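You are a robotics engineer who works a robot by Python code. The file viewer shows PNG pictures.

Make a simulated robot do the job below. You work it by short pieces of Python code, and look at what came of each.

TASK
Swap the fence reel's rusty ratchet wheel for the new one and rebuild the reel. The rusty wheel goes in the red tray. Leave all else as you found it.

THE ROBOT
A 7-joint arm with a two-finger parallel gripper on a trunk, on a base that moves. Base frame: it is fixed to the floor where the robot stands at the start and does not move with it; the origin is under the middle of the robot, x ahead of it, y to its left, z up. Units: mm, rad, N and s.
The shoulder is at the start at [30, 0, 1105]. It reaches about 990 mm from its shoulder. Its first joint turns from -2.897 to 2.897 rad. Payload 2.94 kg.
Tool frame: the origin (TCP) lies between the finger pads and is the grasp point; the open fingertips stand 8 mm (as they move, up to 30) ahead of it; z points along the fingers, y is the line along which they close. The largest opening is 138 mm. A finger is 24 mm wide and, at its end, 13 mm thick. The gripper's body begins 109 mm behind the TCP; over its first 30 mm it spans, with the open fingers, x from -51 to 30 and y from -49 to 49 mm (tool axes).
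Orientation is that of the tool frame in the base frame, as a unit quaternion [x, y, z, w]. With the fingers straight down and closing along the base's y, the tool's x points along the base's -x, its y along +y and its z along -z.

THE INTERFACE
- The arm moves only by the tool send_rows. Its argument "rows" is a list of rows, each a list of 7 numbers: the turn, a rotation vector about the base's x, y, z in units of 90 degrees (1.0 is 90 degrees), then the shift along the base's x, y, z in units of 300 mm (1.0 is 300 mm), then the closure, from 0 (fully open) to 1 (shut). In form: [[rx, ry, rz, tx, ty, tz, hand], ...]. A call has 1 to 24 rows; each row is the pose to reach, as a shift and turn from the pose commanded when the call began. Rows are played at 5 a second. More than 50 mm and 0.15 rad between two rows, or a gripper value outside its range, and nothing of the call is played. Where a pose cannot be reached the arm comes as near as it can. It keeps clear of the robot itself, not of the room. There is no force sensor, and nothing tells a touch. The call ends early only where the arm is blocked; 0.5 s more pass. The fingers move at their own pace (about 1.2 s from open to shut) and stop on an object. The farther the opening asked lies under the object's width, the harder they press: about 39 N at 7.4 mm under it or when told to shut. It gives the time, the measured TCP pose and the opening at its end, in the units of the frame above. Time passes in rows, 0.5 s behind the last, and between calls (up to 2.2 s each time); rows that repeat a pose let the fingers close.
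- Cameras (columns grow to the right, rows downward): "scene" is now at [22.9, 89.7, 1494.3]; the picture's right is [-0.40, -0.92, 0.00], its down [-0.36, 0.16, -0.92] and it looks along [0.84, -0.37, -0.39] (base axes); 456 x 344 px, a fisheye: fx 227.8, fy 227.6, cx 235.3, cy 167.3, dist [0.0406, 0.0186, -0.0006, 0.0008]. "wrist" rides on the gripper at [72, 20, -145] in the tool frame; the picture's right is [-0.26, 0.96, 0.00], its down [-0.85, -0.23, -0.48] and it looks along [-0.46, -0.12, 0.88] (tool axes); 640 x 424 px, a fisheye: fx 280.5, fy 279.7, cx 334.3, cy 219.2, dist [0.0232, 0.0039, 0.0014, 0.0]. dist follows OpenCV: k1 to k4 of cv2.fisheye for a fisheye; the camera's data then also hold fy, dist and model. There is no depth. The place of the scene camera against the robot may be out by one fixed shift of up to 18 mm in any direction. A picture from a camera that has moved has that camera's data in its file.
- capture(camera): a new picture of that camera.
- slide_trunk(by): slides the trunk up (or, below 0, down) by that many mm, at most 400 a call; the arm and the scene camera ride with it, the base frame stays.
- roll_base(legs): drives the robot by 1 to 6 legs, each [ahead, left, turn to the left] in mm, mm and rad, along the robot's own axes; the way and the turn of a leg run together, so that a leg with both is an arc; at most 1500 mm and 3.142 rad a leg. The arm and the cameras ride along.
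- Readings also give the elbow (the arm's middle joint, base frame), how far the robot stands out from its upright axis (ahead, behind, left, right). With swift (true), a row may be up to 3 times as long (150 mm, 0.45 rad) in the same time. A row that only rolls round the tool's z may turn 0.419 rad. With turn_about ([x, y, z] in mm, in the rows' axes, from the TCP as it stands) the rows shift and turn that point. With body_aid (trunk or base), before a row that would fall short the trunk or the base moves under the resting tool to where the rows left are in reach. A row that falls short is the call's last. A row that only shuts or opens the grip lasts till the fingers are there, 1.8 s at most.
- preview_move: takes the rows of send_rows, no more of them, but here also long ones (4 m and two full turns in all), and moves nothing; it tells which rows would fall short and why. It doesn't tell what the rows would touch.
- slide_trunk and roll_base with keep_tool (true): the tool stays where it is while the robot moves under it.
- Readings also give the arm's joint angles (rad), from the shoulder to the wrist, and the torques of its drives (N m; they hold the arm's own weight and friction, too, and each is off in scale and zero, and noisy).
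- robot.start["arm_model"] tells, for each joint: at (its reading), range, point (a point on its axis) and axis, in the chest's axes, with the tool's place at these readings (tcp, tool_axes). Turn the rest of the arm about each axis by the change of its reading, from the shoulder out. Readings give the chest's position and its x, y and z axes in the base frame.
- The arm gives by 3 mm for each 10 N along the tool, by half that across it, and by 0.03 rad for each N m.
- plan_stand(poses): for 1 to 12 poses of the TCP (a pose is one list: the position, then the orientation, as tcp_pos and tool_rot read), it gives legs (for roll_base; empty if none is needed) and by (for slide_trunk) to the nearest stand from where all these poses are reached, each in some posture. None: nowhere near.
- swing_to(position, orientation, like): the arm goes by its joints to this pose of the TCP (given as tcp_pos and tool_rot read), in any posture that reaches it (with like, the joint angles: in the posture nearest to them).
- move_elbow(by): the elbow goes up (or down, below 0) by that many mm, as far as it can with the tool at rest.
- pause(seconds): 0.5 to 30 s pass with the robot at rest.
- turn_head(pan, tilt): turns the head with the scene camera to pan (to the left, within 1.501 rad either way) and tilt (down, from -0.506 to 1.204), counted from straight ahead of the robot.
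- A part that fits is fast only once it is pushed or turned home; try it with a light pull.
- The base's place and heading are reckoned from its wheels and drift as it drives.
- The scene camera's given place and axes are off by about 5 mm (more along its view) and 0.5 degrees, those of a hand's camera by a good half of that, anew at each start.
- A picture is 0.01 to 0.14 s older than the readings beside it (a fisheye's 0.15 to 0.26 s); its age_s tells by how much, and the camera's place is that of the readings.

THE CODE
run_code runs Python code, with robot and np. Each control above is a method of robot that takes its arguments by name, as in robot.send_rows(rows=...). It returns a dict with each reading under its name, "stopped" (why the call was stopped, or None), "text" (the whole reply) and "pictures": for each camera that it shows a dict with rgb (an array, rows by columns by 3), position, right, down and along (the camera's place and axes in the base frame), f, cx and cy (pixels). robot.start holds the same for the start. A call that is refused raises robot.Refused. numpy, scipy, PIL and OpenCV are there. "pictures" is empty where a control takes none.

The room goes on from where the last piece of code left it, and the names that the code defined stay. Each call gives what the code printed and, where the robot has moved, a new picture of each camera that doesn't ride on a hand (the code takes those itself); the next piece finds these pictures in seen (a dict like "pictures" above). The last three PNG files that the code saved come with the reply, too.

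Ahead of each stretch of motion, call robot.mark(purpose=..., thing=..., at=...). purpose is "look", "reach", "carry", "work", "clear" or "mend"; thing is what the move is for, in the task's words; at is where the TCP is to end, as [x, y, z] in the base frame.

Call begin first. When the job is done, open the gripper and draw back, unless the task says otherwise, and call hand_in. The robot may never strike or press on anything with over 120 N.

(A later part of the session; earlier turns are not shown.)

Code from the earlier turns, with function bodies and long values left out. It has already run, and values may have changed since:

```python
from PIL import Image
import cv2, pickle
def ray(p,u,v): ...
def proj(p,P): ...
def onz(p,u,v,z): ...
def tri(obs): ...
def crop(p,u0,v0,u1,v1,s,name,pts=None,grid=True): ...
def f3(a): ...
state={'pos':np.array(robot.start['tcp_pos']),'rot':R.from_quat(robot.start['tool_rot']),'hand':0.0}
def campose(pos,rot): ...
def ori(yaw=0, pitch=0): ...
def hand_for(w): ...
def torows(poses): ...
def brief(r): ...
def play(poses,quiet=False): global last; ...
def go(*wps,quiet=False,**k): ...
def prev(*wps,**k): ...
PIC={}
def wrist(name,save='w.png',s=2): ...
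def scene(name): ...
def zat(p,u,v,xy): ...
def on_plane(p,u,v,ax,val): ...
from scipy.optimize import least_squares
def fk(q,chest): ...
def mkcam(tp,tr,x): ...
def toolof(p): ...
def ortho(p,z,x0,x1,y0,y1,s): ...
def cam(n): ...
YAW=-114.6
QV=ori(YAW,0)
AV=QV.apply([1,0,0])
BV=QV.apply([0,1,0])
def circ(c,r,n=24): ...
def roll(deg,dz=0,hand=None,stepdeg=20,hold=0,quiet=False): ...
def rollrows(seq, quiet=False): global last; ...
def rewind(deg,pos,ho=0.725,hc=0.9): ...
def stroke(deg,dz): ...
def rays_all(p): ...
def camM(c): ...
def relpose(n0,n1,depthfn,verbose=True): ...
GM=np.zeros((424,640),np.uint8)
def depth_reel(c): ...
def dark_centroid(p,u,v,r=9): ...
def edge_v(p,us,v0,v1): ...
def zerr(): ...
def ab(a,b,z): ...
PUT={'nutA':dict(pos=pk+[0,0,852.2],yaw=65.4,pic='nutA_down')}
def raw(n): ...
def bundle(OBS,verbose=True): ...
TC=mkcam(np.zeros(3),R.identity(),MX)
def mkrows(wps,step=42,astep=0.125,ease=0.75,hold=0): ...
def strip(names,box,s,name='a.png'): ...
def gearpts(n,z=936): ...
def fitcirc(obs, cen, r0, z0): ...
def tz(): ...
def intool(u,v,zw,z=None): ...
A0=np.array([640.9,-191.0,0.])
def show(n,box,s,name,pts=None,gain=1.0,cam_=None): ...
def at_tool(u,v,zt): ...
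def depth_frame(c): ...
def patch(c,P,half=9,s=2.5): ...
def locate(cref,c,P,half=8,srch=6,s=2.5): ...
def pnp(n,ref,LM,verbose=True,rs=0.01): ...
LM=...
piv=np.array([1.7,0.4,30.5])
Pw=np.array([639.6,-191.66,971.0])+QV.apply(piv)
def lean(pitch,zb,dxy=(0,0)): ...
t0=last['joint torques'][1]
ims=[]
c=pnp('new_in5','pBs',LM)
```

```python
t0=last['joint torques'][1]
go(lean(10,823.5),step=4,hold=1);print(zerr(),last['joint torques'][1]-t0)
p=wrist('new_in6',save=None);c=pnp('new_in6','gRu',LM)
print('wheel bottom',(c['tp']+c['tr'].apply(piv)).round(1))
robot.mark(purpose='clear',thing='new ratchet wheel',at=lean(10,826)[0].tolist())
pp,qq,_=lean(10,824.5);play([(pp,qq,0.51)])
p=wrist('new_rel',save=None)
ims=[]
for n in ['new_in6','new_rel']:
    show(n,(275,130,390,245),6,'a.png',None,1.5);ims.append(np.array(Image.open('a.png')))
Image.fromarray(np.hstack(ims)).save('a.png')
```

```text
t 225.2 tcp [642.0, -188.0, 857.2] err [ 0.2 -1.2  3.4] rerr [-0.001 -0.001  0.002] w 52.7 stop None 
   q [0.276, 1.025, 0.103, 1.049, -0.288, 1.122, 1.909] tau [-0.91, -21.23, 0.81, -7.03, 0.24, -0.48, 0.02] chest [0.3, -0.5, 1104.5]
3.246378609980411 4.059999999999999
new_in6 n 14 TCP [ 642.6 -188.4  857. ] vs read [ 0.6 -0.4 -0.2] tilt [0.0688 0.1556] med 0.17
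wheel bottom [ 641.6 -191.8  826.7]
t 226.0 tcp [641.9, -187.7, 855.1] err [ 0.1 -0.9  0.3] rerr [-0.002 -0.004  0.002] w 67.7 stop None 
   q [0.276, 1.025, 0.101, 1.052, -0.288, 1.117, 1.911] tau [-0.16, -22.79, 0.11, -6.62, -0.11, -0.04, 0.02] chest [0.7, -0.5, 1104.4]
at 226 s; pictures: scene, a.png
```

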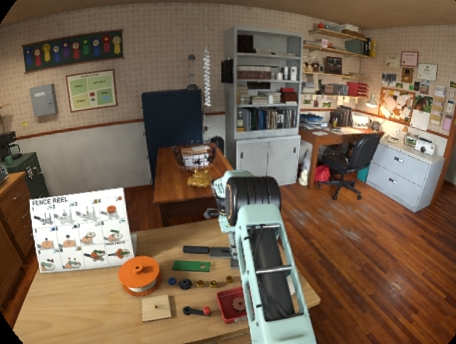

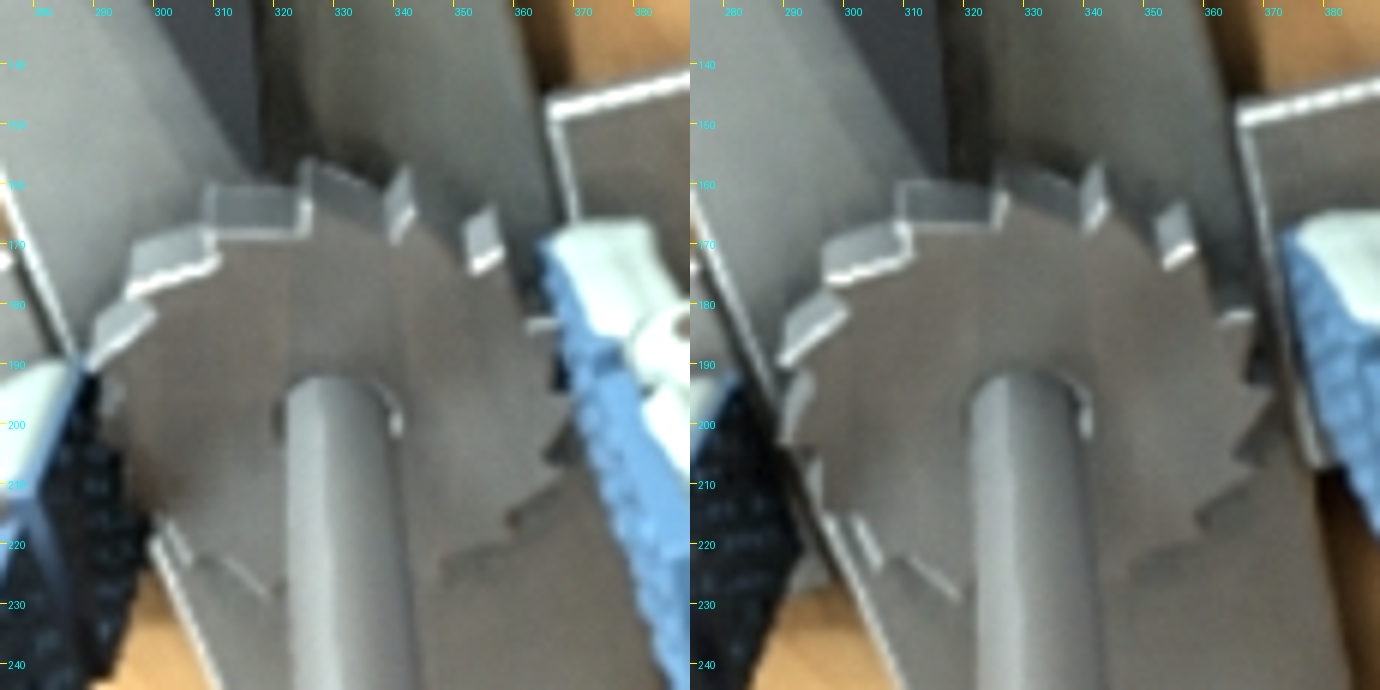

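```python
pk=PUT['brass']['pos'].copy();pk[2]=0
robot.mark(purpose='clear',thing='new ratchet wheel',at=(A0+[0,0,1000]).tolist())
go((lean(8,870)[0],ori(YAW,8),0.52),(A0+[0,0,985],QV,0.6),quiet=True)
p=wrist('new_seated',save=None)
robot.mark(purpose='reach',thing='brass spacer',at=(pk+[0,0,852.5]).tolist())
go((A0+[-22,16,1005],QV,0.65),(pk+[14,-10,960],QV,0.70),(pk+[0,-0.5,890],QV,0.70),(pk+[0,-0.5,853],QV,0.70),hold=1)
p=wrist('rBs0',save=None)
c=pnp('new_seated','pBs',LM)
show('new_seated',(295,110,370,185),12,'a.png',proj(c,np.vstack([circ(A0+[0,0,834.5],27.7,32),circ(A0+[0,0,834.5],6.2,12)])),1.6)
strip(['brass_rel','rBs0'],(285,155,375,235),6,'b.png')
```

```text
t 229.3 tcp [522.2, -107.7, 852.9] err [ 0.5  0.6 -0.1] rerr [-0.001 -0.003  0.002] w 41.8 stop None 
   q [0.384, 0.677, 0.218, 1.765, -0.208, 0.721, 1.941] tau [-0.08, -19.0, 0.44, -5.99, -0.11, -0.05, 0.02] chest [0.7, 1.0, 1104.0]
new_seated n 21 TCP [ 641.3 -191.5  985.2] vs read [ 0.6  0.3 -0.5] tilt [-0.0084 -0.0001] med 0.06
at 229 s; pictures: scene, a.png, b.png
```

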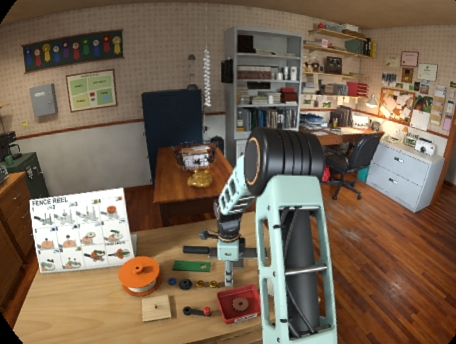

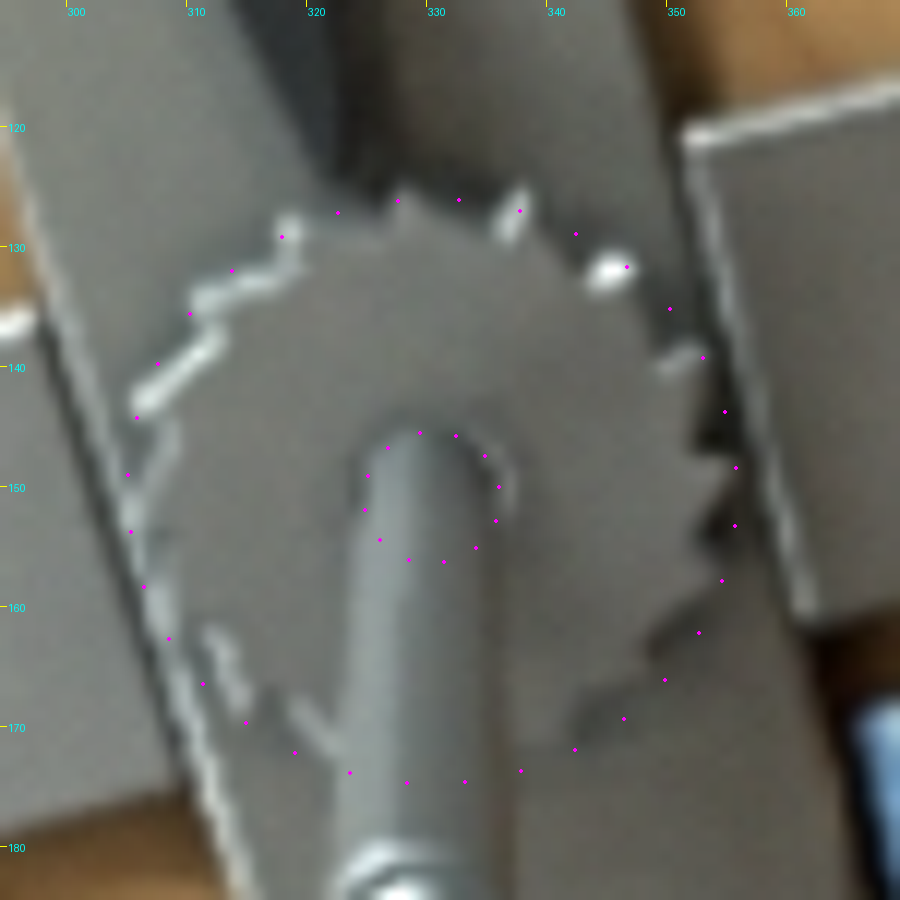

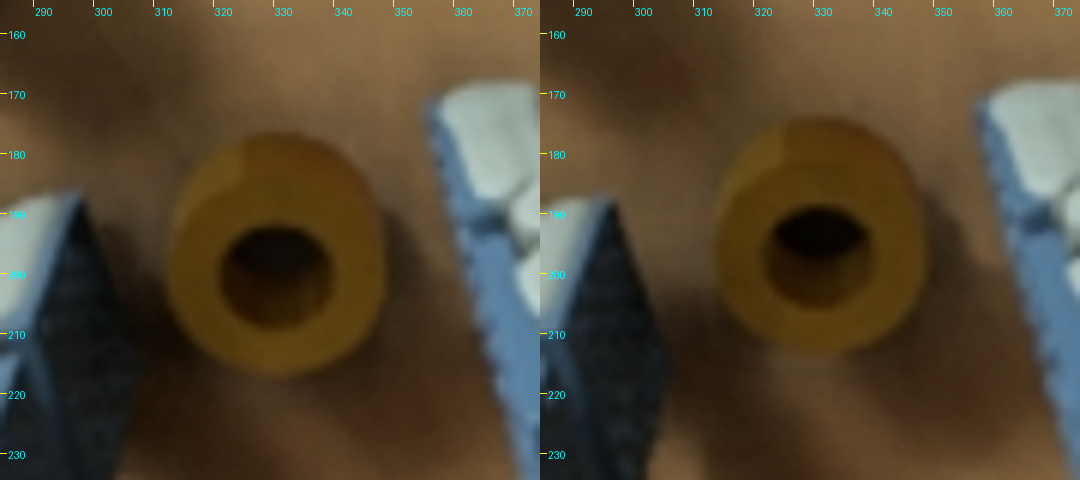

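```python
g_=state['pos']+1.3*AV+[0,0,-1.0]
play([(g_,QV,0.72),(g_,QV,0.91)]);zg=tz()
p=wrist('rBs',save=None)
robot.mark(purpose='carry',thing='brass spacer',at=(A0+[0,0,867]).tolist())
pI=A0+[-0.5,0.3,0]
go((g_+[0,0,40],QV,None),(g_+[18,-12,120],QV,None),(pI+[-18,13,1012],QV,None),(pI+[0,0,998],QV,None),hold=1)
p=wrist('bs_up',save=None);c=pnp('bs_up','pBs',LM)
def tipworld(ref,u,v,z): return onz(cam(ref),u,v,z)
TA_V=tipworld('pBs',331,202.3,958.7);print(TA_V,zg)
print('post in tool',c['tr'].inv().apply(TA_V-c['tp']).round(2))
show('bs_up',(305,165,355,225),16,'a.png',proj(c,circ(TA_V,3.3,12)),2.2)
```

```text
t 230.1 tcp [520.8, -107.9, 850.7] err [-1.4 -0.8 -1.3] rerr [-0.001 -0.003  0.002] w 23.9 stop None 
   q [0.382, 0.679, 0.218, 1.765, -0.208, 0.719, 1.944] tau [0.32, -19.21, 0.77, -6.3, -0.04, 0.01, -0.01] chest [0.6, 1.0, 1104.0]
t 232.2 tcp [640.7, -192.1, 999.4] err [ 0.3 -1.4  1.4] rerr [-0.001 -0.003  0.002] w 23.9 stop None 
   q [0.408, 0.852, 0.222, 0.96, -0.171, 1.344, 1.775] tau [0.64, -23.49, 0.63, -8.32, -0.11, -0.06, 0.04] chest [0.4, 1.1, 1103.7]
bs_up n 22 TCP [ 641.4 -191.5  999.5] vs read [0.7 0.6 0.1] tilt [-0.0014 -0.0023] med 0.06
[ 640.8441507  -191.19110535  958.7       ] 850.4348413190337
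post in tool [-0.12 -0.67 40.82]
at 232 s; pictures: scene, a.png
```

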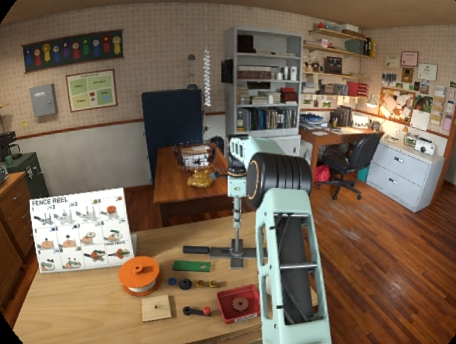

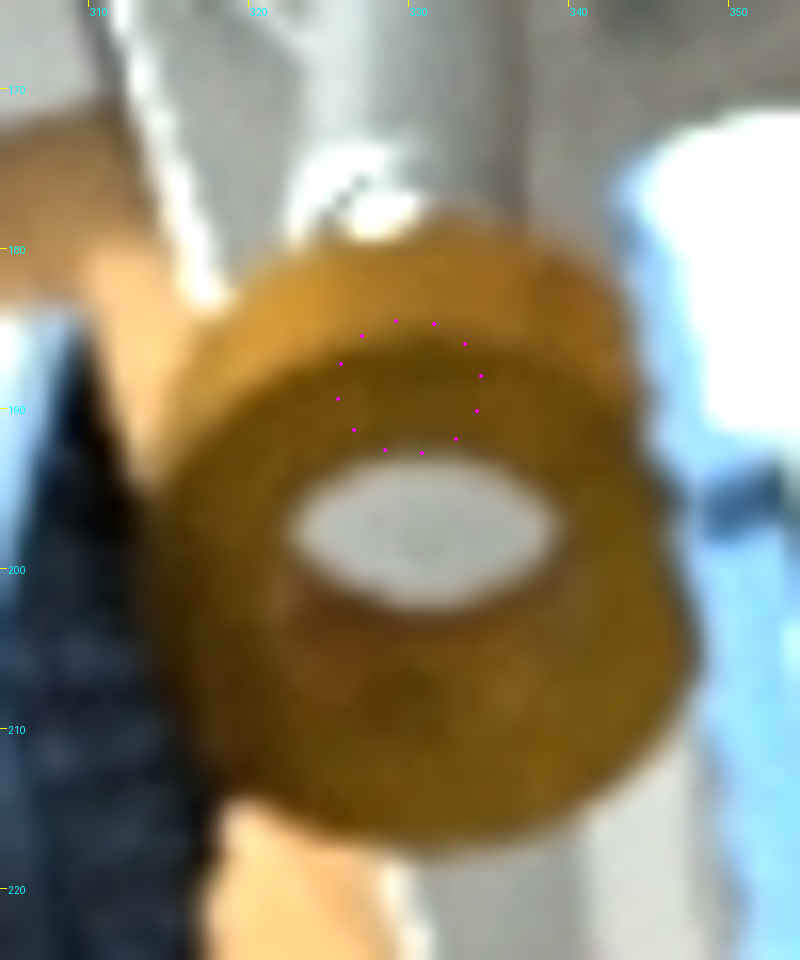

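```python
ht=at_tool(330.9,201.6,17);hb=at_tool(331,194.3,31);print(ht.round(2),hb.round(2))
H=np.array([(ht[0]+hb[0])/2,(ht[1]+hb[1])/2,31])
def align(c,H,T):
    e=np.array(T)-(c['tp']+c['tr'].apply(H));zb=(c['tp']+c['tr'].apply(H))[2];e[2]=0
    print('  offset world',e[:2].round(2),'tool',c['tr'].inv().apply(e)[:2].round(2),'part bottom z',round(zb,1));return e,zb
e,zb=align(c,H,TA_V)
tgt=state['pos']+e+[0,0,946-zb]
go((tgt+[0,0,12],None,None),(tgt,None,None),step=6,hold=1)
p=wrist('bs_1',save=None);c=pnp('bs_1','pBs',LM);e,zb=align(c,H,TA_V)
show('bs_1',(305,175,355,225),16,'a.png',proj(c,circ(TA_V,3.3,12)),2.2)
```

```text
[ 0.35  0.33 17.  ] [-0.5   0.02 31.  ]
  offset world [-0.78  0.33] tool [-0.02 -0.85] part bottom z 968.5
t 233.5 tcp [640.1, -191.7, 976.4] err [ 0.5 -1.3  0.9] rerr [-0.001 -0.003  0.002] w 23.9 stop None 
   q [0.408, 0.864, 0.215, 1.007, -0.169, 1.285, 1.778] tau [0.34, -23.18, 0.7, -7.75, -0.04, 0.06, 0.01] chest [0.6, 1.0, 1103.7]
bs_1 n 21 TCP [ 640.4 -191.1  976.2] vs read [ 0.3  0.6 -0.2] tilt [-0.0037 -0.0008] med 0.05
  offset world [ 0.16 -0.02] tool [0.05 0.16] part bottom z 945.2
at 234 s; pictures: scene, a.png
```

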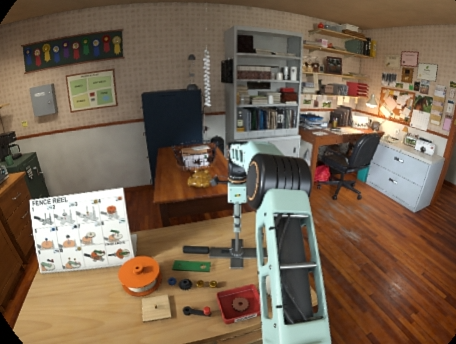

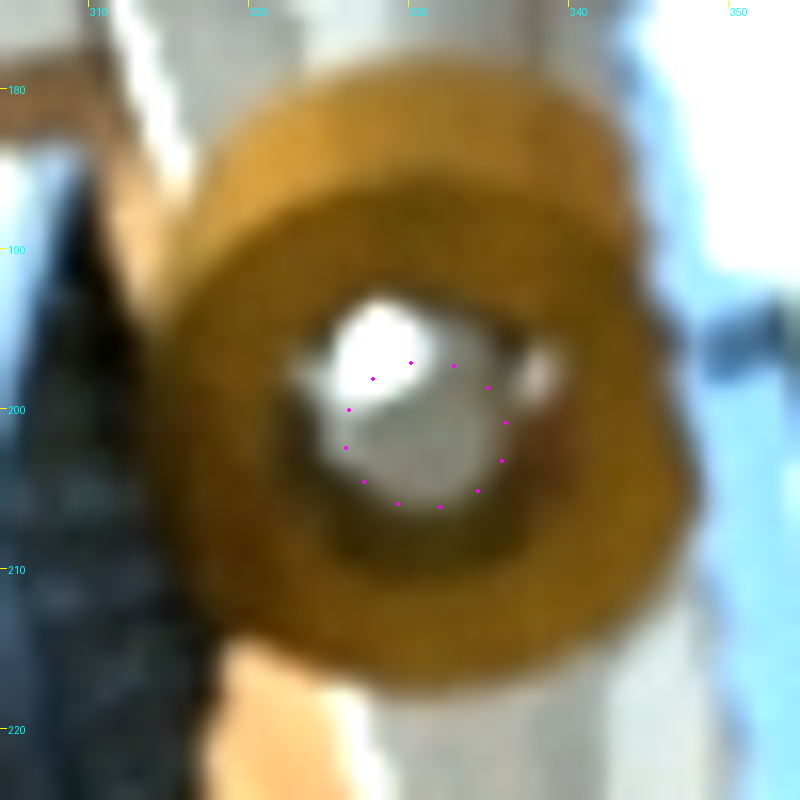

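```python
t0=last['joint torques'][1];p0=state['pos'].copy()
go((p0+[0,0,-5],None,None),step=2.5,ease=0,hold=1)
p=wrist('bs_2',save=None);c=pnp('bs_2','pBs',LM);e,zb=align(c,H,TA_V);print(last['joint torques'][1]-t0)
strip(['bs_1','bs_2'],(305,170,355,225),10)
if zb<941.5 and last['joint torques'][1]-t0<1.5:
    go((state['pos']+[0,0,-15],None,None),step=6,ease=0);print(zerr())
    assert zerr()<2.5
    go((np.r_[state['pos'][:2],863.5],None,None),step=14,hold=1);print(zerr(),last['joint torques'][1]-t0)
    p=wrist('bs_3',save=None);c=pnp('bs_3','gBs',LM);align(c,H,TA_V)
    strip(['gBs','bs_3'],(285,140,375,235),6,'b.png')
```

```text
t 234.2 tcp [639.9, -191.7, 976.4] err [ 0.3 -1.3  5.9] rerr [-0.    -0.007  0.002] w 23.9 stop None 
   q [0.408, 0.864, 0.215, 1.009, -0.169, 1.279, 1.777] tau [0.31, -17.02, 0.17, -4.62, 0.0, -0.32, -0.04] chest [-1.9, 1.2, 1106.1]
bs_2 n 21 TCP [ 640.2 -191.   976.2] vs read [ 0.3  0.7 -0.2] tilt [-0.0067 -0.0004] med 0.05
  offset world [ 0.28 -0.08] tool [0.04 0.29] part bottom z 945.2
6.16
at 234 s; pictures: scene, a.png
```

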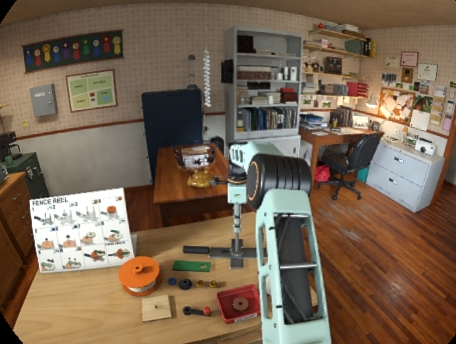

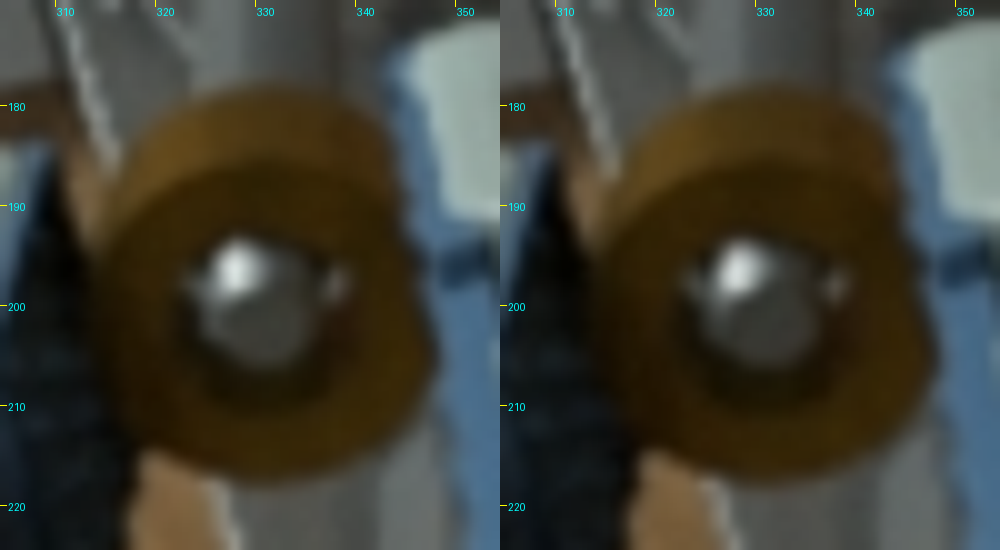

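```python
print(zat(cam('way1'),330.8,301.2,TA_V),zat(cam('gRu0'),332.2,295,TA_V))
H=np.array([-0.7,0.02,32.0])
pc=p0.copy()  # command at first touch
play([(pc+[0,0,-1.3],QV,0.91),(pc+0.45*AV+0.2*BV+[0,0,-1.3],QV,0.91),(pc+0.9*AV+0.4*BV+[0,0,-1.5],QV,0.91),(pc+0.9*AV+0.4*BV+[0,0,-2.2],QV,0.91),(pc+0.9*AV+0.4*BV+[0,0,-2.2],QV,0.91)])
p=wrist('bs_3',save=None);c=pnp('bs_3','pBs',LM);e,zb=align(c,H,TA_V);print(last['joint torques'][1]-t0)
strip(['bs_2','bs_3'],(305,170,355,225),10)
```

```text
[ 640.7 -191.2  943.6] [ 641.4 -191.7  940. ]
t 235.3 tcp [640.0, -191.6, 976.4] err [-0.4 -1.9  3.1] rerr [-0.001 -0.003  0.002] w 23.9 stop None 
   q [0.407, 0.864, 0.211, 1.007, -0.169, 1.283, 1.778] tau [-0.82, -20.03, 1.12, -6.56, 0.3, -0.2, 0.01] chest [-1.5, 0.9, 1106.0]
bs_3 n 21 TCP [ 640.4 -190.9  976.2] vs read [ 0.4  0.7 -0.2] tilt [-0.0039  0.0008] med 0.05
  offset world [0.6  0.37] tool [0.59 0.39] part bottom z 944.2
3.1499999999999986
at 235 s; pictures: scene, a.png
```

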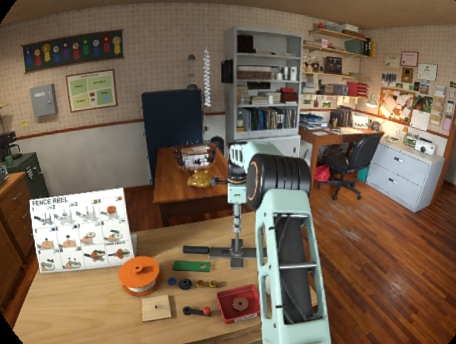

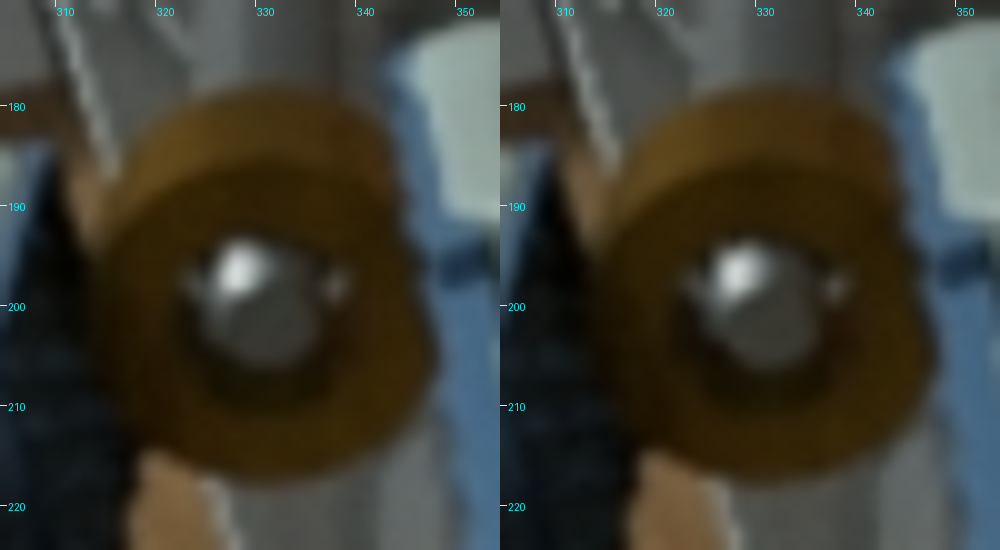

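```python
pq=pc+0.75*AV+0.35*BV
play([(pq+[0,0,1],QV,0.91),(pq+[0,0,2.5],QV,0.91),(pq+[0,0,2.5],QV,0.91)])
p=wrist('bs_4',save=None);c=pnp('bs_4','pBs',LM);e,zb=align(c,H,TA_V);print(last['joint torques'][1]-t0)
strip(['bs_3','bs_4'],(305,170,355,225),10)
```

```text
t 236.2 tcp [641.9, -190.4, 976.5] err [ 1.6 -0.6 -1.5] rerr [0.    0.    0.002] w 23.9 stop None 
   q [0.403, 0.866, 0.211, 0.997, -0.168, 1.293, 1.778] tau [-0.12, -23.07, 0.63, -8.61, -0.05, 0.05, -0.02] chest [-0.7, -0.4, 1104.0]
bs_4 n 21 TCP [ 641.  -189.8  977.1] vs read [-0.9  0.6  0.6] tilt [-0.003  -0.0015] med 0.05
  offset world [ 0.06 -0.83] tool [-0.73  0.39] part bottom z 945.1
0.10999999999999943
at 236 s; pictures: scene, a.png
```

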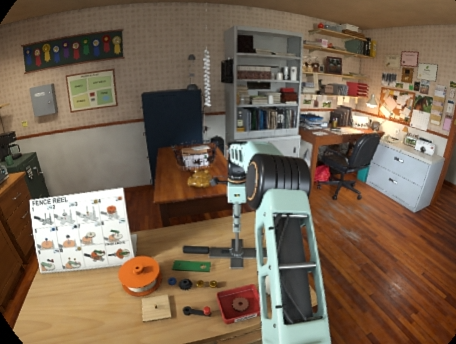

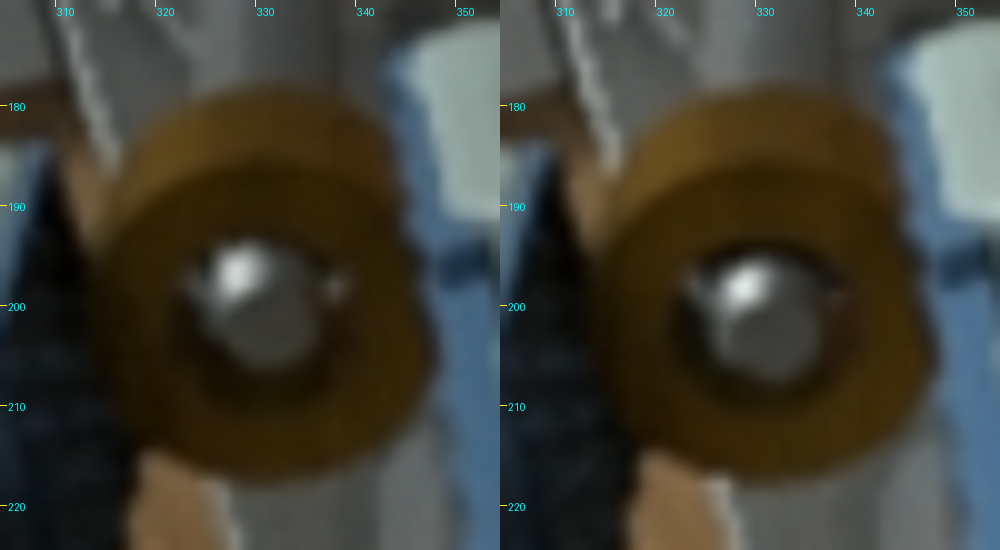

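```python
pq=pq+e*0.8
play([(pq+[0,0,2.0],QV,0.91),(pq+[0,0,2.0],QV,0.91)])
p=wrist('bs_5',save=None);c=pnp('bs_5','pBs',LM);e,zb=align(c,H,TA_V)
if np.linalg.norm(e)<0.35:
    play([(pq+[0,0,0.5],QV,0.91),(pq+[0,0,-1.5],QV,0.91),(pq+[0,0,-1.5],QV,0.91)])
    p=wrist('bs_6',save=None);c=pnp('bs_6','pBs',LM);e,zb=align(c,H,TA_V);print(last['joint torques'][1]-t0)
    strip(['bs_5','bs_6'],(305,170,355,225),10)
```

```text
t 236.7 tcp [641.2, -190.5, 977.2] err [ 0.9 -0.  -0.3] rerr [-0.002 -0.001  0.002] w 23.9 stop None 
   q [0.405, 0.866, 0.211, 0.998, -0.168, 1.292, 1.777] tau [0.31, -23.79, 0.7, -8.42, -0.04, 0.0, 0.0] chest [-0.7, -0.4, 1104.0]
bs_5 n 21 TCP [ 641.3 -190.6  977.3] vs read [ 0.1 -0.1  0.1] tilt [-0.0026 -0.0008] med 0.04
  offset world [-0.25  0.01] tool [-0.09 -0.23] part bottom z 945.3
t 237.4 tcp [642.0, -191.8, 975.5] err [ 1.7 -1.3  1.5] rerr [-0.001 -0.006  0.002] w 23.9 stop None 
   q [0.405, 0.867, 0.211, 1.0, -0.168, 1.286, 1.777] tau [0.24, -20.87, 0.5, -7.38, -0.03, -0.03, -0.02] chest [-1.1, -0.3, 1104.1]
bs_6 n 21 TCP [ 641.3 -190.9  976.2] vs read [-0.7  0.9  0.7] tilt [-0.0041 -0.001 ] med 0.05
  offset world [-0.28  0.3 ] tool [ 0.16 -0.38] part bottom z 944.2
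2.3099999999999987
at 237 s; pictures: scene, a.png
```

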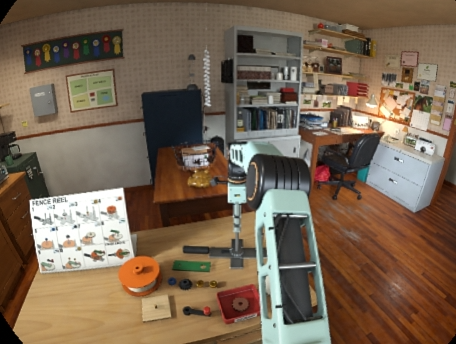

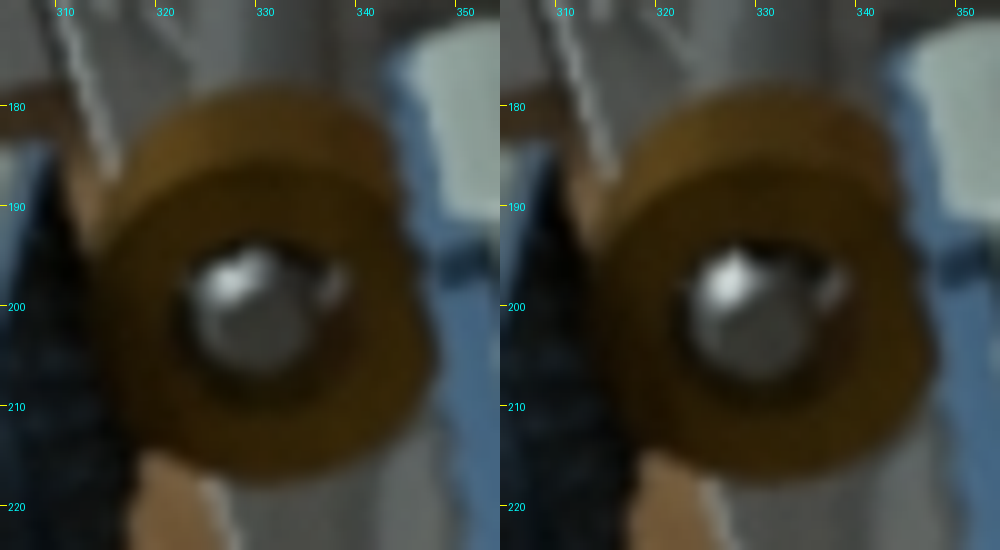

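```python
H=np.array([-0.7,0.15,32.0])
def circle(cen,r0,r1,n=7,turns=1,ph=0):
    N=int(n*turns);return [(cen+(r0+(r1-r0)*i/max(N-1,1))*np.array([np.cos(ph+2*np.pi*i/n),np.sin(ph+2*np.pi*i/n),0]),state['rot'],state['hand']) for i in range(N)]
cen=pq+0.15*AV-0.45*BV+[0,0,-0.6]
robot.mark(purpose='work',thing='brass spacer',at=cen.tolist())
play(circle(cen,1.2,0.7,turns=1.5)+[(cen+[0,0,-0.5],QV,0.91)]*2)
p=wrist('bs_7',save=None);c=pnp('bs_7','pBs',LM);e,zb=align(c,H,TA_V);print(last['joint torques'][1]-t0)
strip(['bs_6','bs_7'],(305,170,355,225),10)
```

```text
t 239.9 tcp [641.0, -190.8, 974.1] err [ 1.1 -0.6 -0.3] rerr [-0.001 -0.003  0.   ] w 23.9 stop None 
   q [0.405, 0.864, 0.209, 1.009, -0.166, 1.281, 1.777] tau [0.45, -22.79, 0.52, -8.41, -0.15, 0.2, 0.0] chest [-0.6, -0.4, 1104.0]
bs_7 n 21 TCP [ 640.6 -190.2  974.8] vs read [-0.4  0.6  0.7] tilt [-0.0042 -0.0002] med 0.07
  offset world [ 0.24 -0.26] tool [-0.14  0.32] part bottom z 942.8
0.39000000000000057
at 240 s; pictures: scene, a.png
```

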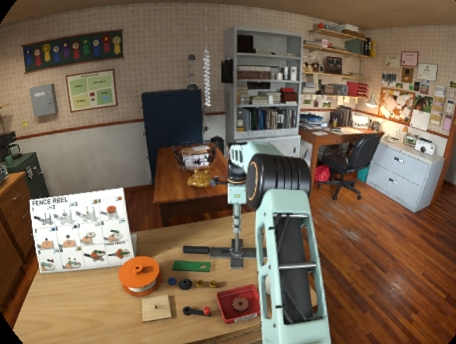

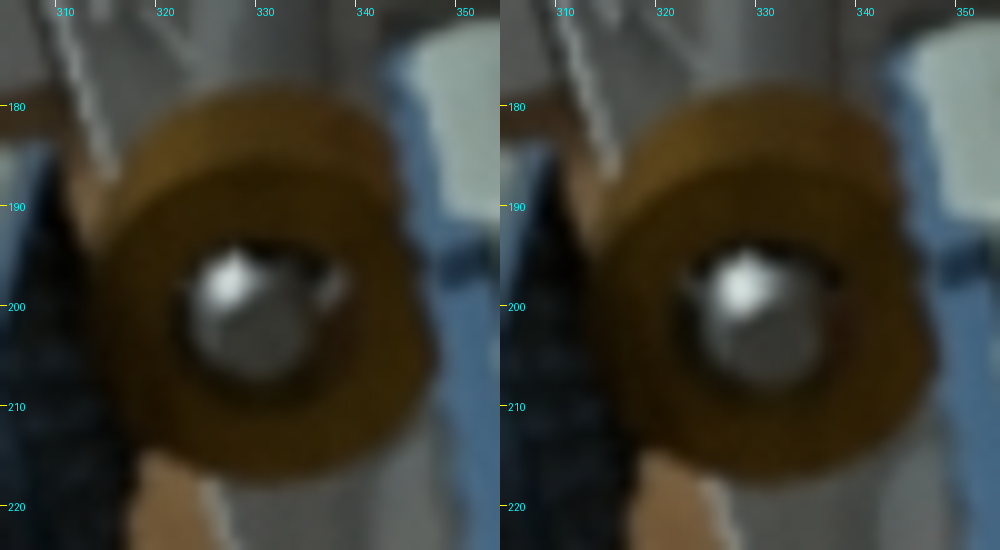

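```python
robot.mark(purpose='carry',thing='brass spacer',at=np.r_[state['pos'][:2],866].tolist())
go((state['pos']+[0.1,0,-12],None,None),step=4,ease=0);print(zerr(),last['joint torques'][1]-t0)
assert zerr()<2.2 and last['joint torques'][1]-t0<2
go((np.r_[state['pos'][:2],864.5],None,None),step=15,hold=1);print(zerr(),last['joint torques'][1]-t0)
p=wrist('bs_8',save=None);c=pnp('bs_8','gBs',LM);align(c,H,TA_V)
strip(['gBs','bs_8'],(285,140,375,235),6,'b.png')
```

```text
t 241.0 tcp [640.0, -191.0, 962.1] err [-0.  -0.8 -0.3] rerr [-0.001 -0.003  0.002] w 23.9 stop None 
   q [0.403, 0.874, 0.206, 1.026, -0.166, 1.255, 1.778] tau [0.26, -23.26, 0.25, -7.96, -0.19, 0.16, 0.05] chest [-0.6, -0.4, 1104.0]
-0.7335364348158464 -0.08000000000000185
t 242.7 tcp [639.9, -191.9, 867.2] err [-0.1 -1.7  2.7] rerr [-0.001 -0.006  0.002] w 23.9 stop None 
   q [0.41, 0.981, 0.209, 1.11, -0.199, 1.065, 1.801] tau [1.24, -19.1, 0.16, -5.42, -0.15, 0.45, -0.05] chest [-1.1, -0.3, 1104.3]
2.042254685658463 4.079999999999998
bs_8 n 18 TCP [ 639.5 -191.   867.8] vs read [-0.4  0.9  0.6] tilt [-0.0034 -0.0014] med 0.06
  offset world [1.35 0.46] tool [0.98 1.04] part bottom z 835.8
at 243 s; pictures: scene, b.png
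```

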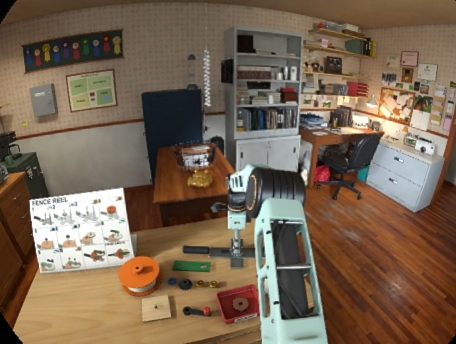

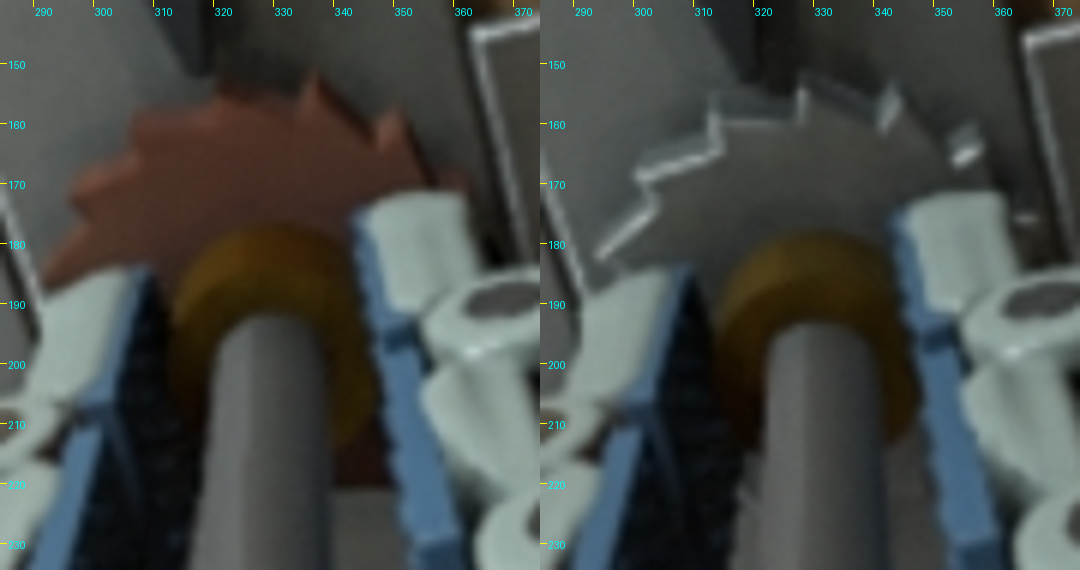

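```python
robot.mark(purpose='clear',thing='brass spacer',at=(A0+[0,0,1025]).tolist())
xy=np.r_[state['pos'][:2],0]
play([(xy+[0,0,866.5],QV,0.91),(xy+[0,0,866.5],QV,0.68)],quiet=True)
go((xy+[0,0,1025],QV,0.62),hold=1)
p=wrist('refA',save='b.png');cA=pnp('refA','pBs',LM)
show('refA',(305,120,360,195),13,'a.png',proj(cA,np.vstack([circ(TA_V,3.3,12),circ(np.r_[TA_V[:2],943.6],6,16),circ(np.r_[TA_V[:2],849],12,16)])),1.5)
pk=PUT['spool']['pos'].copy();pk[2]=0
robot.mark(purpose='reach',thing='orange spool',at=(pk+[0,0,902]).tolist())
go((np.array([632,40,1010.]),QV,None),(pk+[0,-12,965],QV,None),(pk+[0.5,-0.5,935],QV,None),(pk+[0.5,-0.5,903],QV,None),hold=1)
p=wrist('rSp0',save=None);strip(['spool_rel','rSp0'],(285,155,375,235),6,'c.png')
```

```text
t 245.4 tcp [640.4, -188.8, 1024.6] err [ 0.4  1.4 -0.4] rerr [0.002 0.001 0.   ] w 51.8 stop None 
   q [0.393, 0.834, 0.199, 0.916, -0.148, 1.401, 1.765] tau [0.25, -22.93, 0.58, -8.33, -0.06, 0.02, -0.01] chest [-0.6, -0.4, 1104.2]
refA n 20 TCP [ 640.  -189.2 1024.9] vs read [-0.4 -0.4  0.3] tilt [-0.0036 -0.0024] med 0.07
t 248.3 tcp [632.9, 190.9, 902.5] err [ 1.4 -0.6 -0.5] rerr [0. 0. 0.] w 51.8 stop None 
   q [-0.169, 0.915, 0.257, 1.138, -0.225, 1.114, 2.428] tau [-0.25, -22.59, 1.11, -8.1, -0.01, -0.07, 0.0] chest [-0.8, -0.4, 1103.9]
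at 248 s; pictures: scene, b.png, a.png, c.png
```

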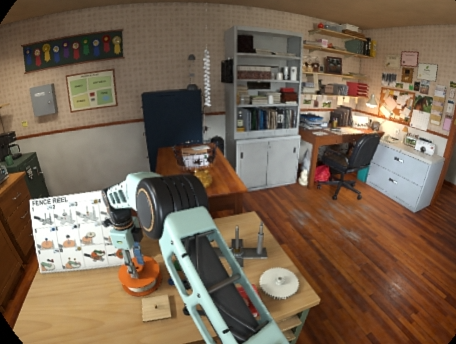

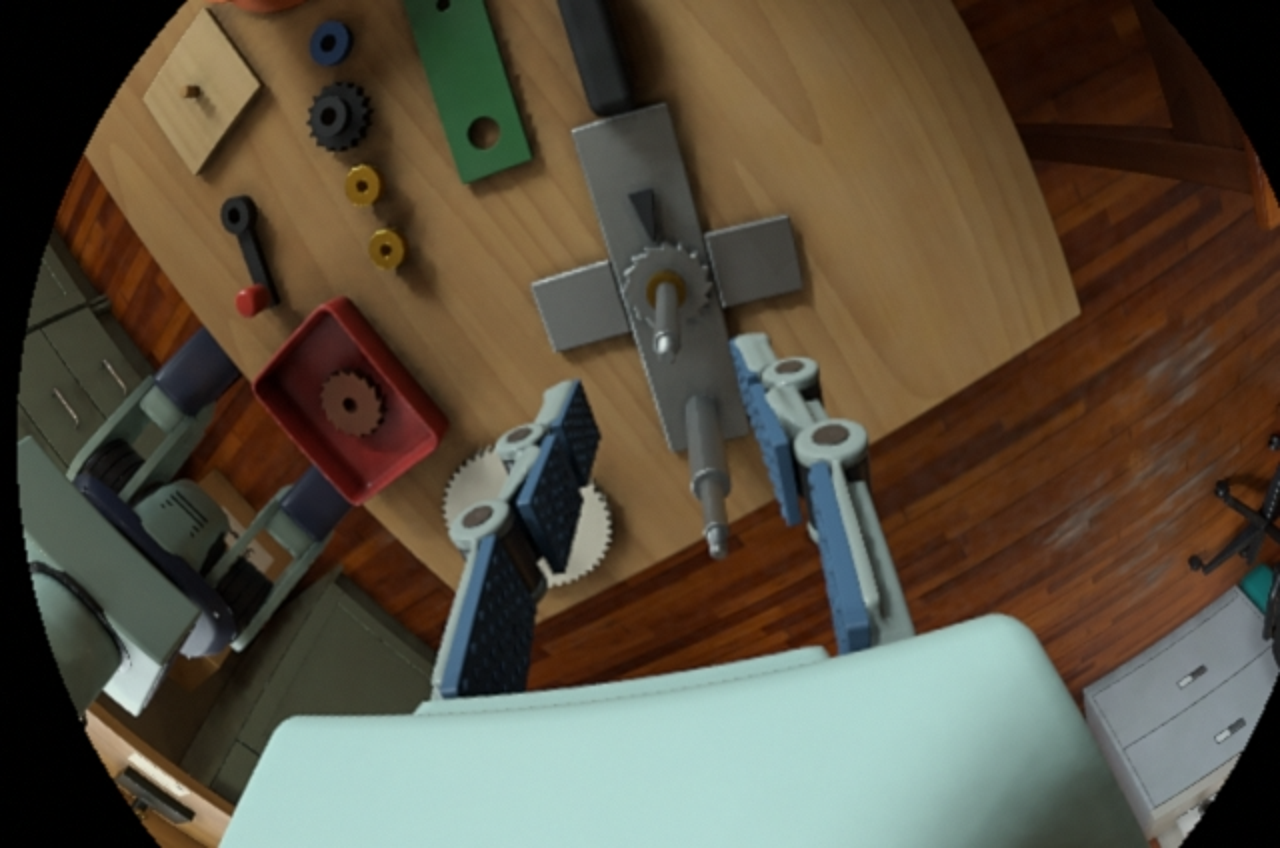

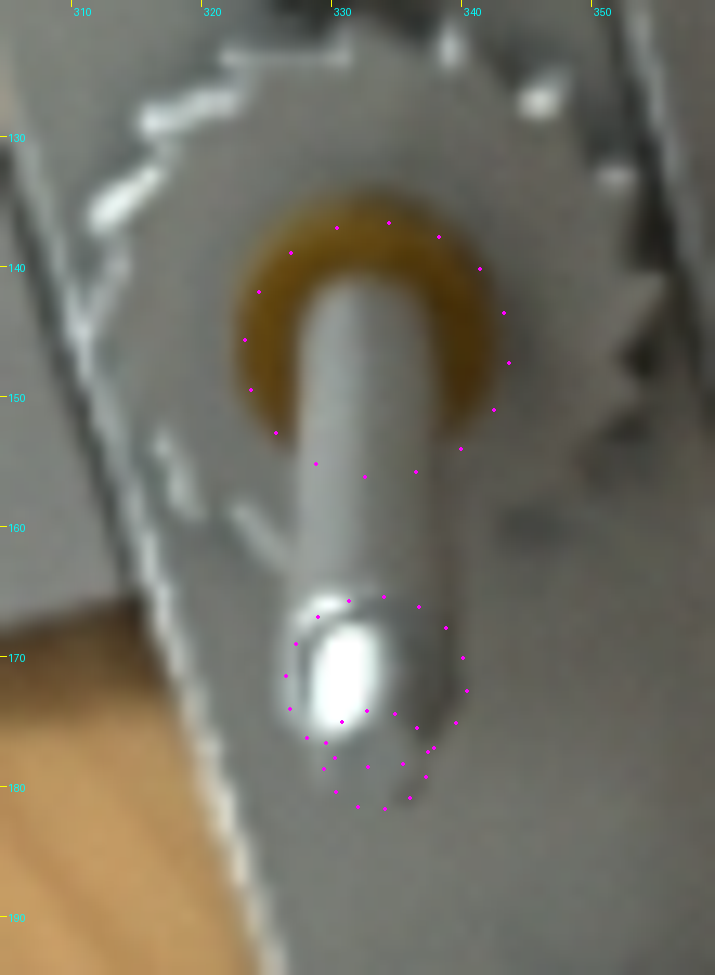

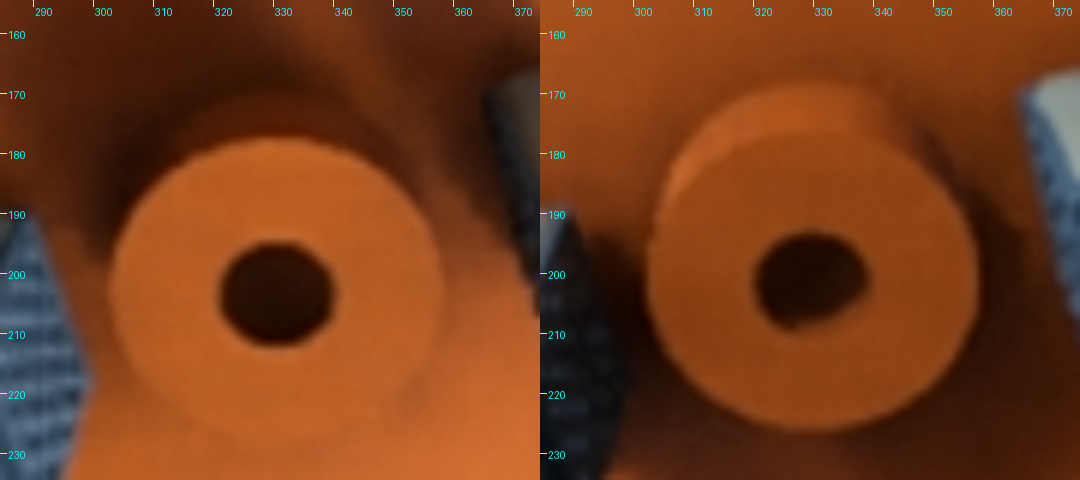

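```python
g_=state['pos']-0.4*BV+[0,0,-0.6]
play([(g_,QV,0.64),(g_,QV,0.84)]);zg=tz();p=wrist('rSp',save=None)
print('hand tilt at grasp',toolof(p)[1].inv().apply([0,0,-1]).round(4),p['rot'].inv().apply([0,0,-1]).round(4))
robot.mark(purpose='carry',thing='orange spool',at=(A0+[0,0,932]).tolist())
pI=A0+[-0.6,0.2,0]
go((g_+[0,-2,50],QV,None),(g_+[0,-90,135],QV,None),(pI+[0,45,1062],QV,None),(pI+[0,0,1054],QV,None),hold=1)
p=wrist('sp_up',save='b.png')
LMS=[onz(cA,u,v,z) for u,v,z in [(286,65,824.5),(333,52,824.5),(540,157,820),(231.5,92,825),(265.5,80,825),(241.5,66,825),(221,2.5,825),(193,125,833),(181,92.5,833),(165,58.5,839),(163.5,22,828),(168,149,848),(127.5,193,848),(179,251,848),(222,213,848),(117.5,107.5,833),(98.5,87,826),(71,49,826),(130,43,826),(96,46,838),(174.5,202,831),(125.5,150.5,852),(303,57,833)]]
SPM=np.zeros((424,640),np.uint8);cv2.ellipse(SPM,(332,180),(106,99),0,0,360,1,-1)
GM0=GM.copy();GM=GM0|SPM
c=pnp('sp_up',cA,LMS)
strip(['rSp','sp_up'],(295,165,365,235),8,'a.png')
```

```text
t 249.3 tcp [631.1, 190.6, 901.5] err [-0.  -1.1 -0.9] rerr [0.002 0.001 0.   ] w 36.1 stop None 
   q [-0.171, 0.913, 0.257, 1.143, -0.225, 1.11, 2.429] tau [0.12, -23.16, 1.12, -8.51, -0.05, 0.25, -0.05] chest [-0.7, -0.4, 1103.9]
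hand tilt at grasp [-0.0037 -0.0026  1.    ] [-0.0011  0.0017  1.    ]
t 253.0 tcp [640.5, -190.4, 1051.9] err [ 0.2  0.4 -2.1] rerr [0.002 0.001 0.   ] w 36.1 stop None 
   q [0.401, 0.831, 0.232, 0.845, -0.171, 1.478, 1.772] tau [-0.01, -25.77, 0.8, -9.73, -0.07, 0.01, 0.03] chest [-0.4, -0.4, 1104.0]
sp_up n 21 TCP [ 639.9 -190.9 1051.9] vs read [-0.6 -0.5 -0. ] tilt [-0.0049 -0.003 ] med 0.06
at 253 s; pictures: scene, b.png, a.png
```

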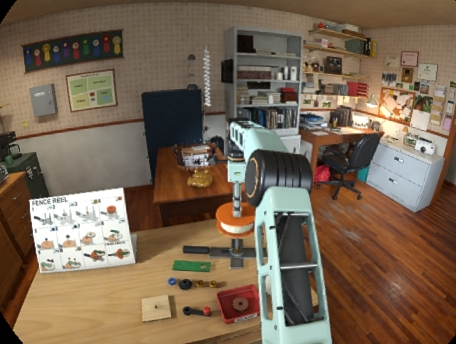

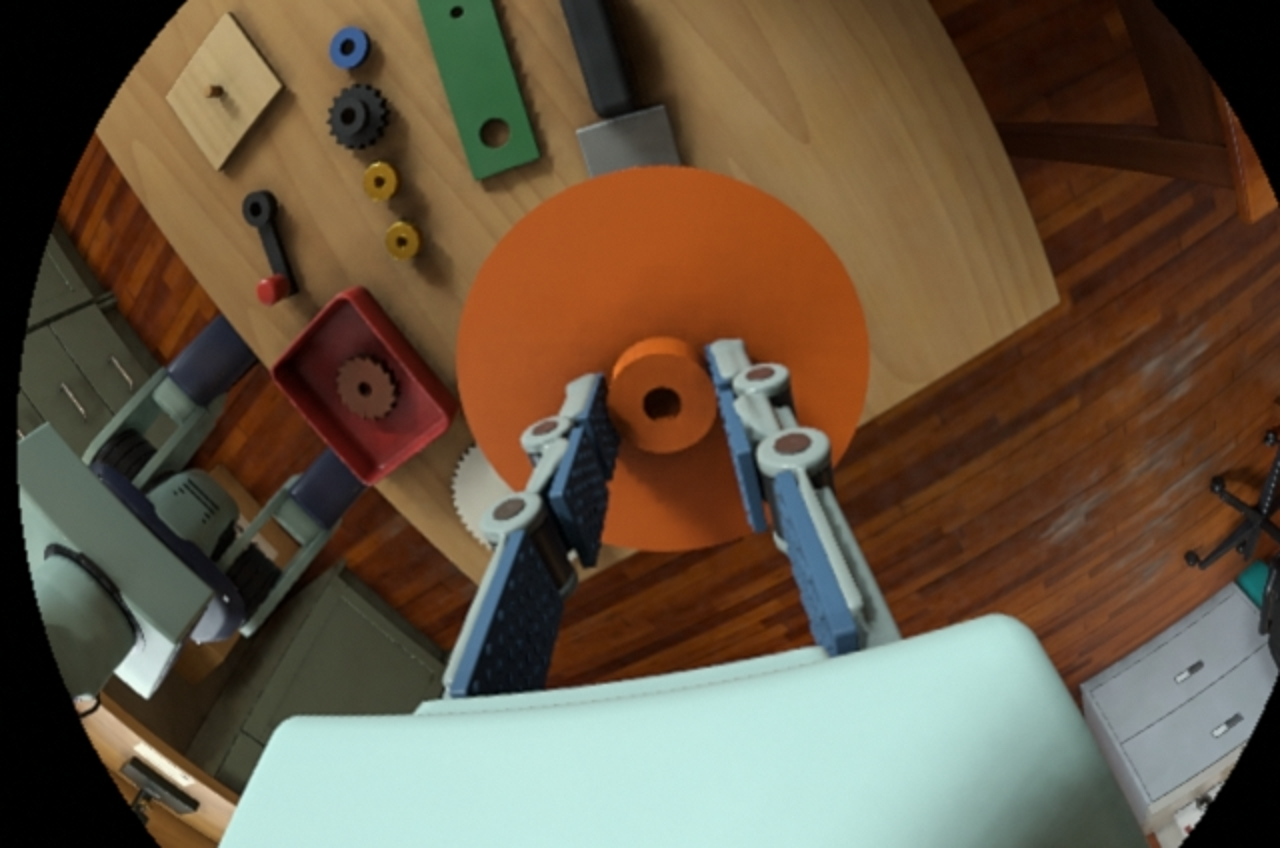

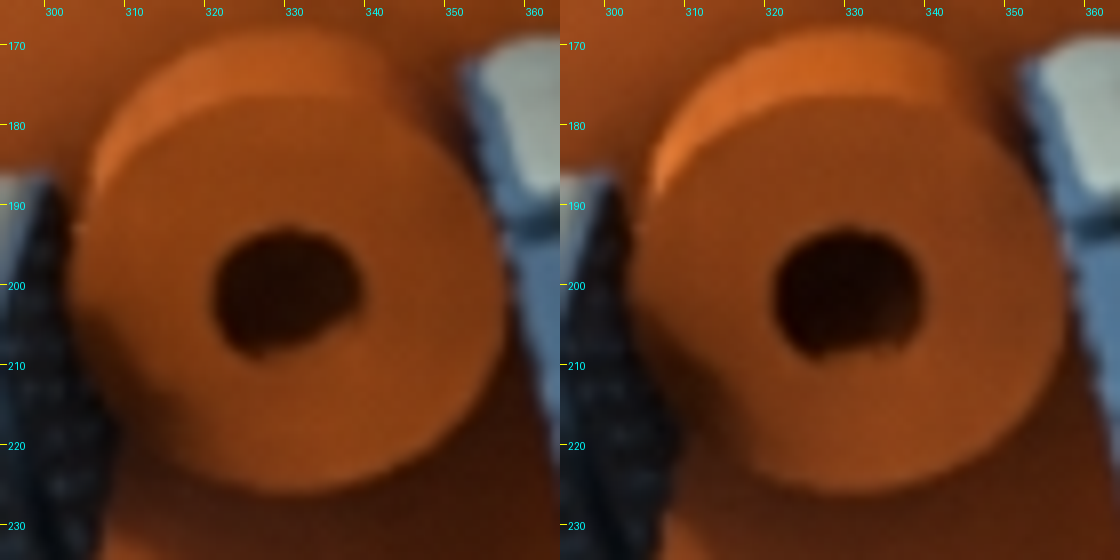

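```python
def edgefit(n,cen,r,chan,rng=3,mask=GM0):
    im=PIC[n]['rgb'].astype(np.float32);f=chan(im);out=[]
    for t in np.radians(np.arange(0,360,2)):
        rr=np.arange(r-rng,r+rng,0.1);uv=proj(TC,np.array(cen)+np.c_[rr*np.cos(t),rr*np.sin(t),0*rr]).astype(np.float32)
        if mask is not None and mask[uv[:,1].astype(int),uv[:,0].astype(int)].any(): continue
        s=cv2.remap(f,uv[None,:,0],uv[None,:,1],cv2.INTER_LINEAR)[0];a=s[:8].mean();b=s[-8:].mean()
        if abs(a-b)<0.12: continue
        k=np.clip((s-b)/(a-b),0,1).sum()-0.5;out.append([np.interp(k,np.arange(len(rr)),uv[:,0]),np.interp(k,np.arange(len(rr)),uv[:,1])])
    return np.array(out)
def fitdisc(uv,cen,r,fixr=True):
    D=np.array([ray(TC,u,v) for u,v in uv]);o=TC['position']
    def f(x):
        nrm=np.array([x[3],x[4],1.]);P=o+D*((x[:3]-o)@nrm/(D@nrm))[:,None];return np.linalg.norm(P-x[:3],axis=1)-r
    s=least_squares(f,np.r_[cen,0,0],loss='soft_l1',f_scale=0.15);return s.x,np.median(abs(s.fun)),len(uv)
orange=lambda im:(im[...,0]-im[...,1])/(im[...,0]+im[...,1]+1)
FM=np.zeros((424,640),np.uint8);FM[:]=0
cv2.fillPoly(FM,[np.array([[215,345],[240,240],[270,195],[300,180],[312,215],[300,300]]),np.array([[350,165],[380,160],[410,220],[450,305],[380,300]])],1)
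for n in ['gSp2','spool_up','spool_low','rSp','sp_up']:
    x,m,k=fitdisc(edgefit(n,[0,0,32.5],75,orange,mask=FM),[0,0,32.5],75);print(n,x.round(4),round(m,2),k)
print(at_tool(330.4,201.6,16.2).round(2))
```

```text
gSp2 [-0.4248 -0.2127 33.9986 -0.0132  0.0011] 0.14 128
spool_up [-0.8508  0.1816 34.1228 -0.0075 -0.0172] 0.09 137
spool_low [-0.1234  0.0342 34.135  -0.0177 -0.0113] 0.15 136
rSp [-0.0115 -0.1121 33.0945 -0.0085  0.0066] 0.11 136
sp_up [-0.1385  0.0659 33.469  -0.0006 -0.0115] 0.1 109
[ 0.79  0.13 16.2 ]
at 253 s; pictures: none, as the robot has not moved
```

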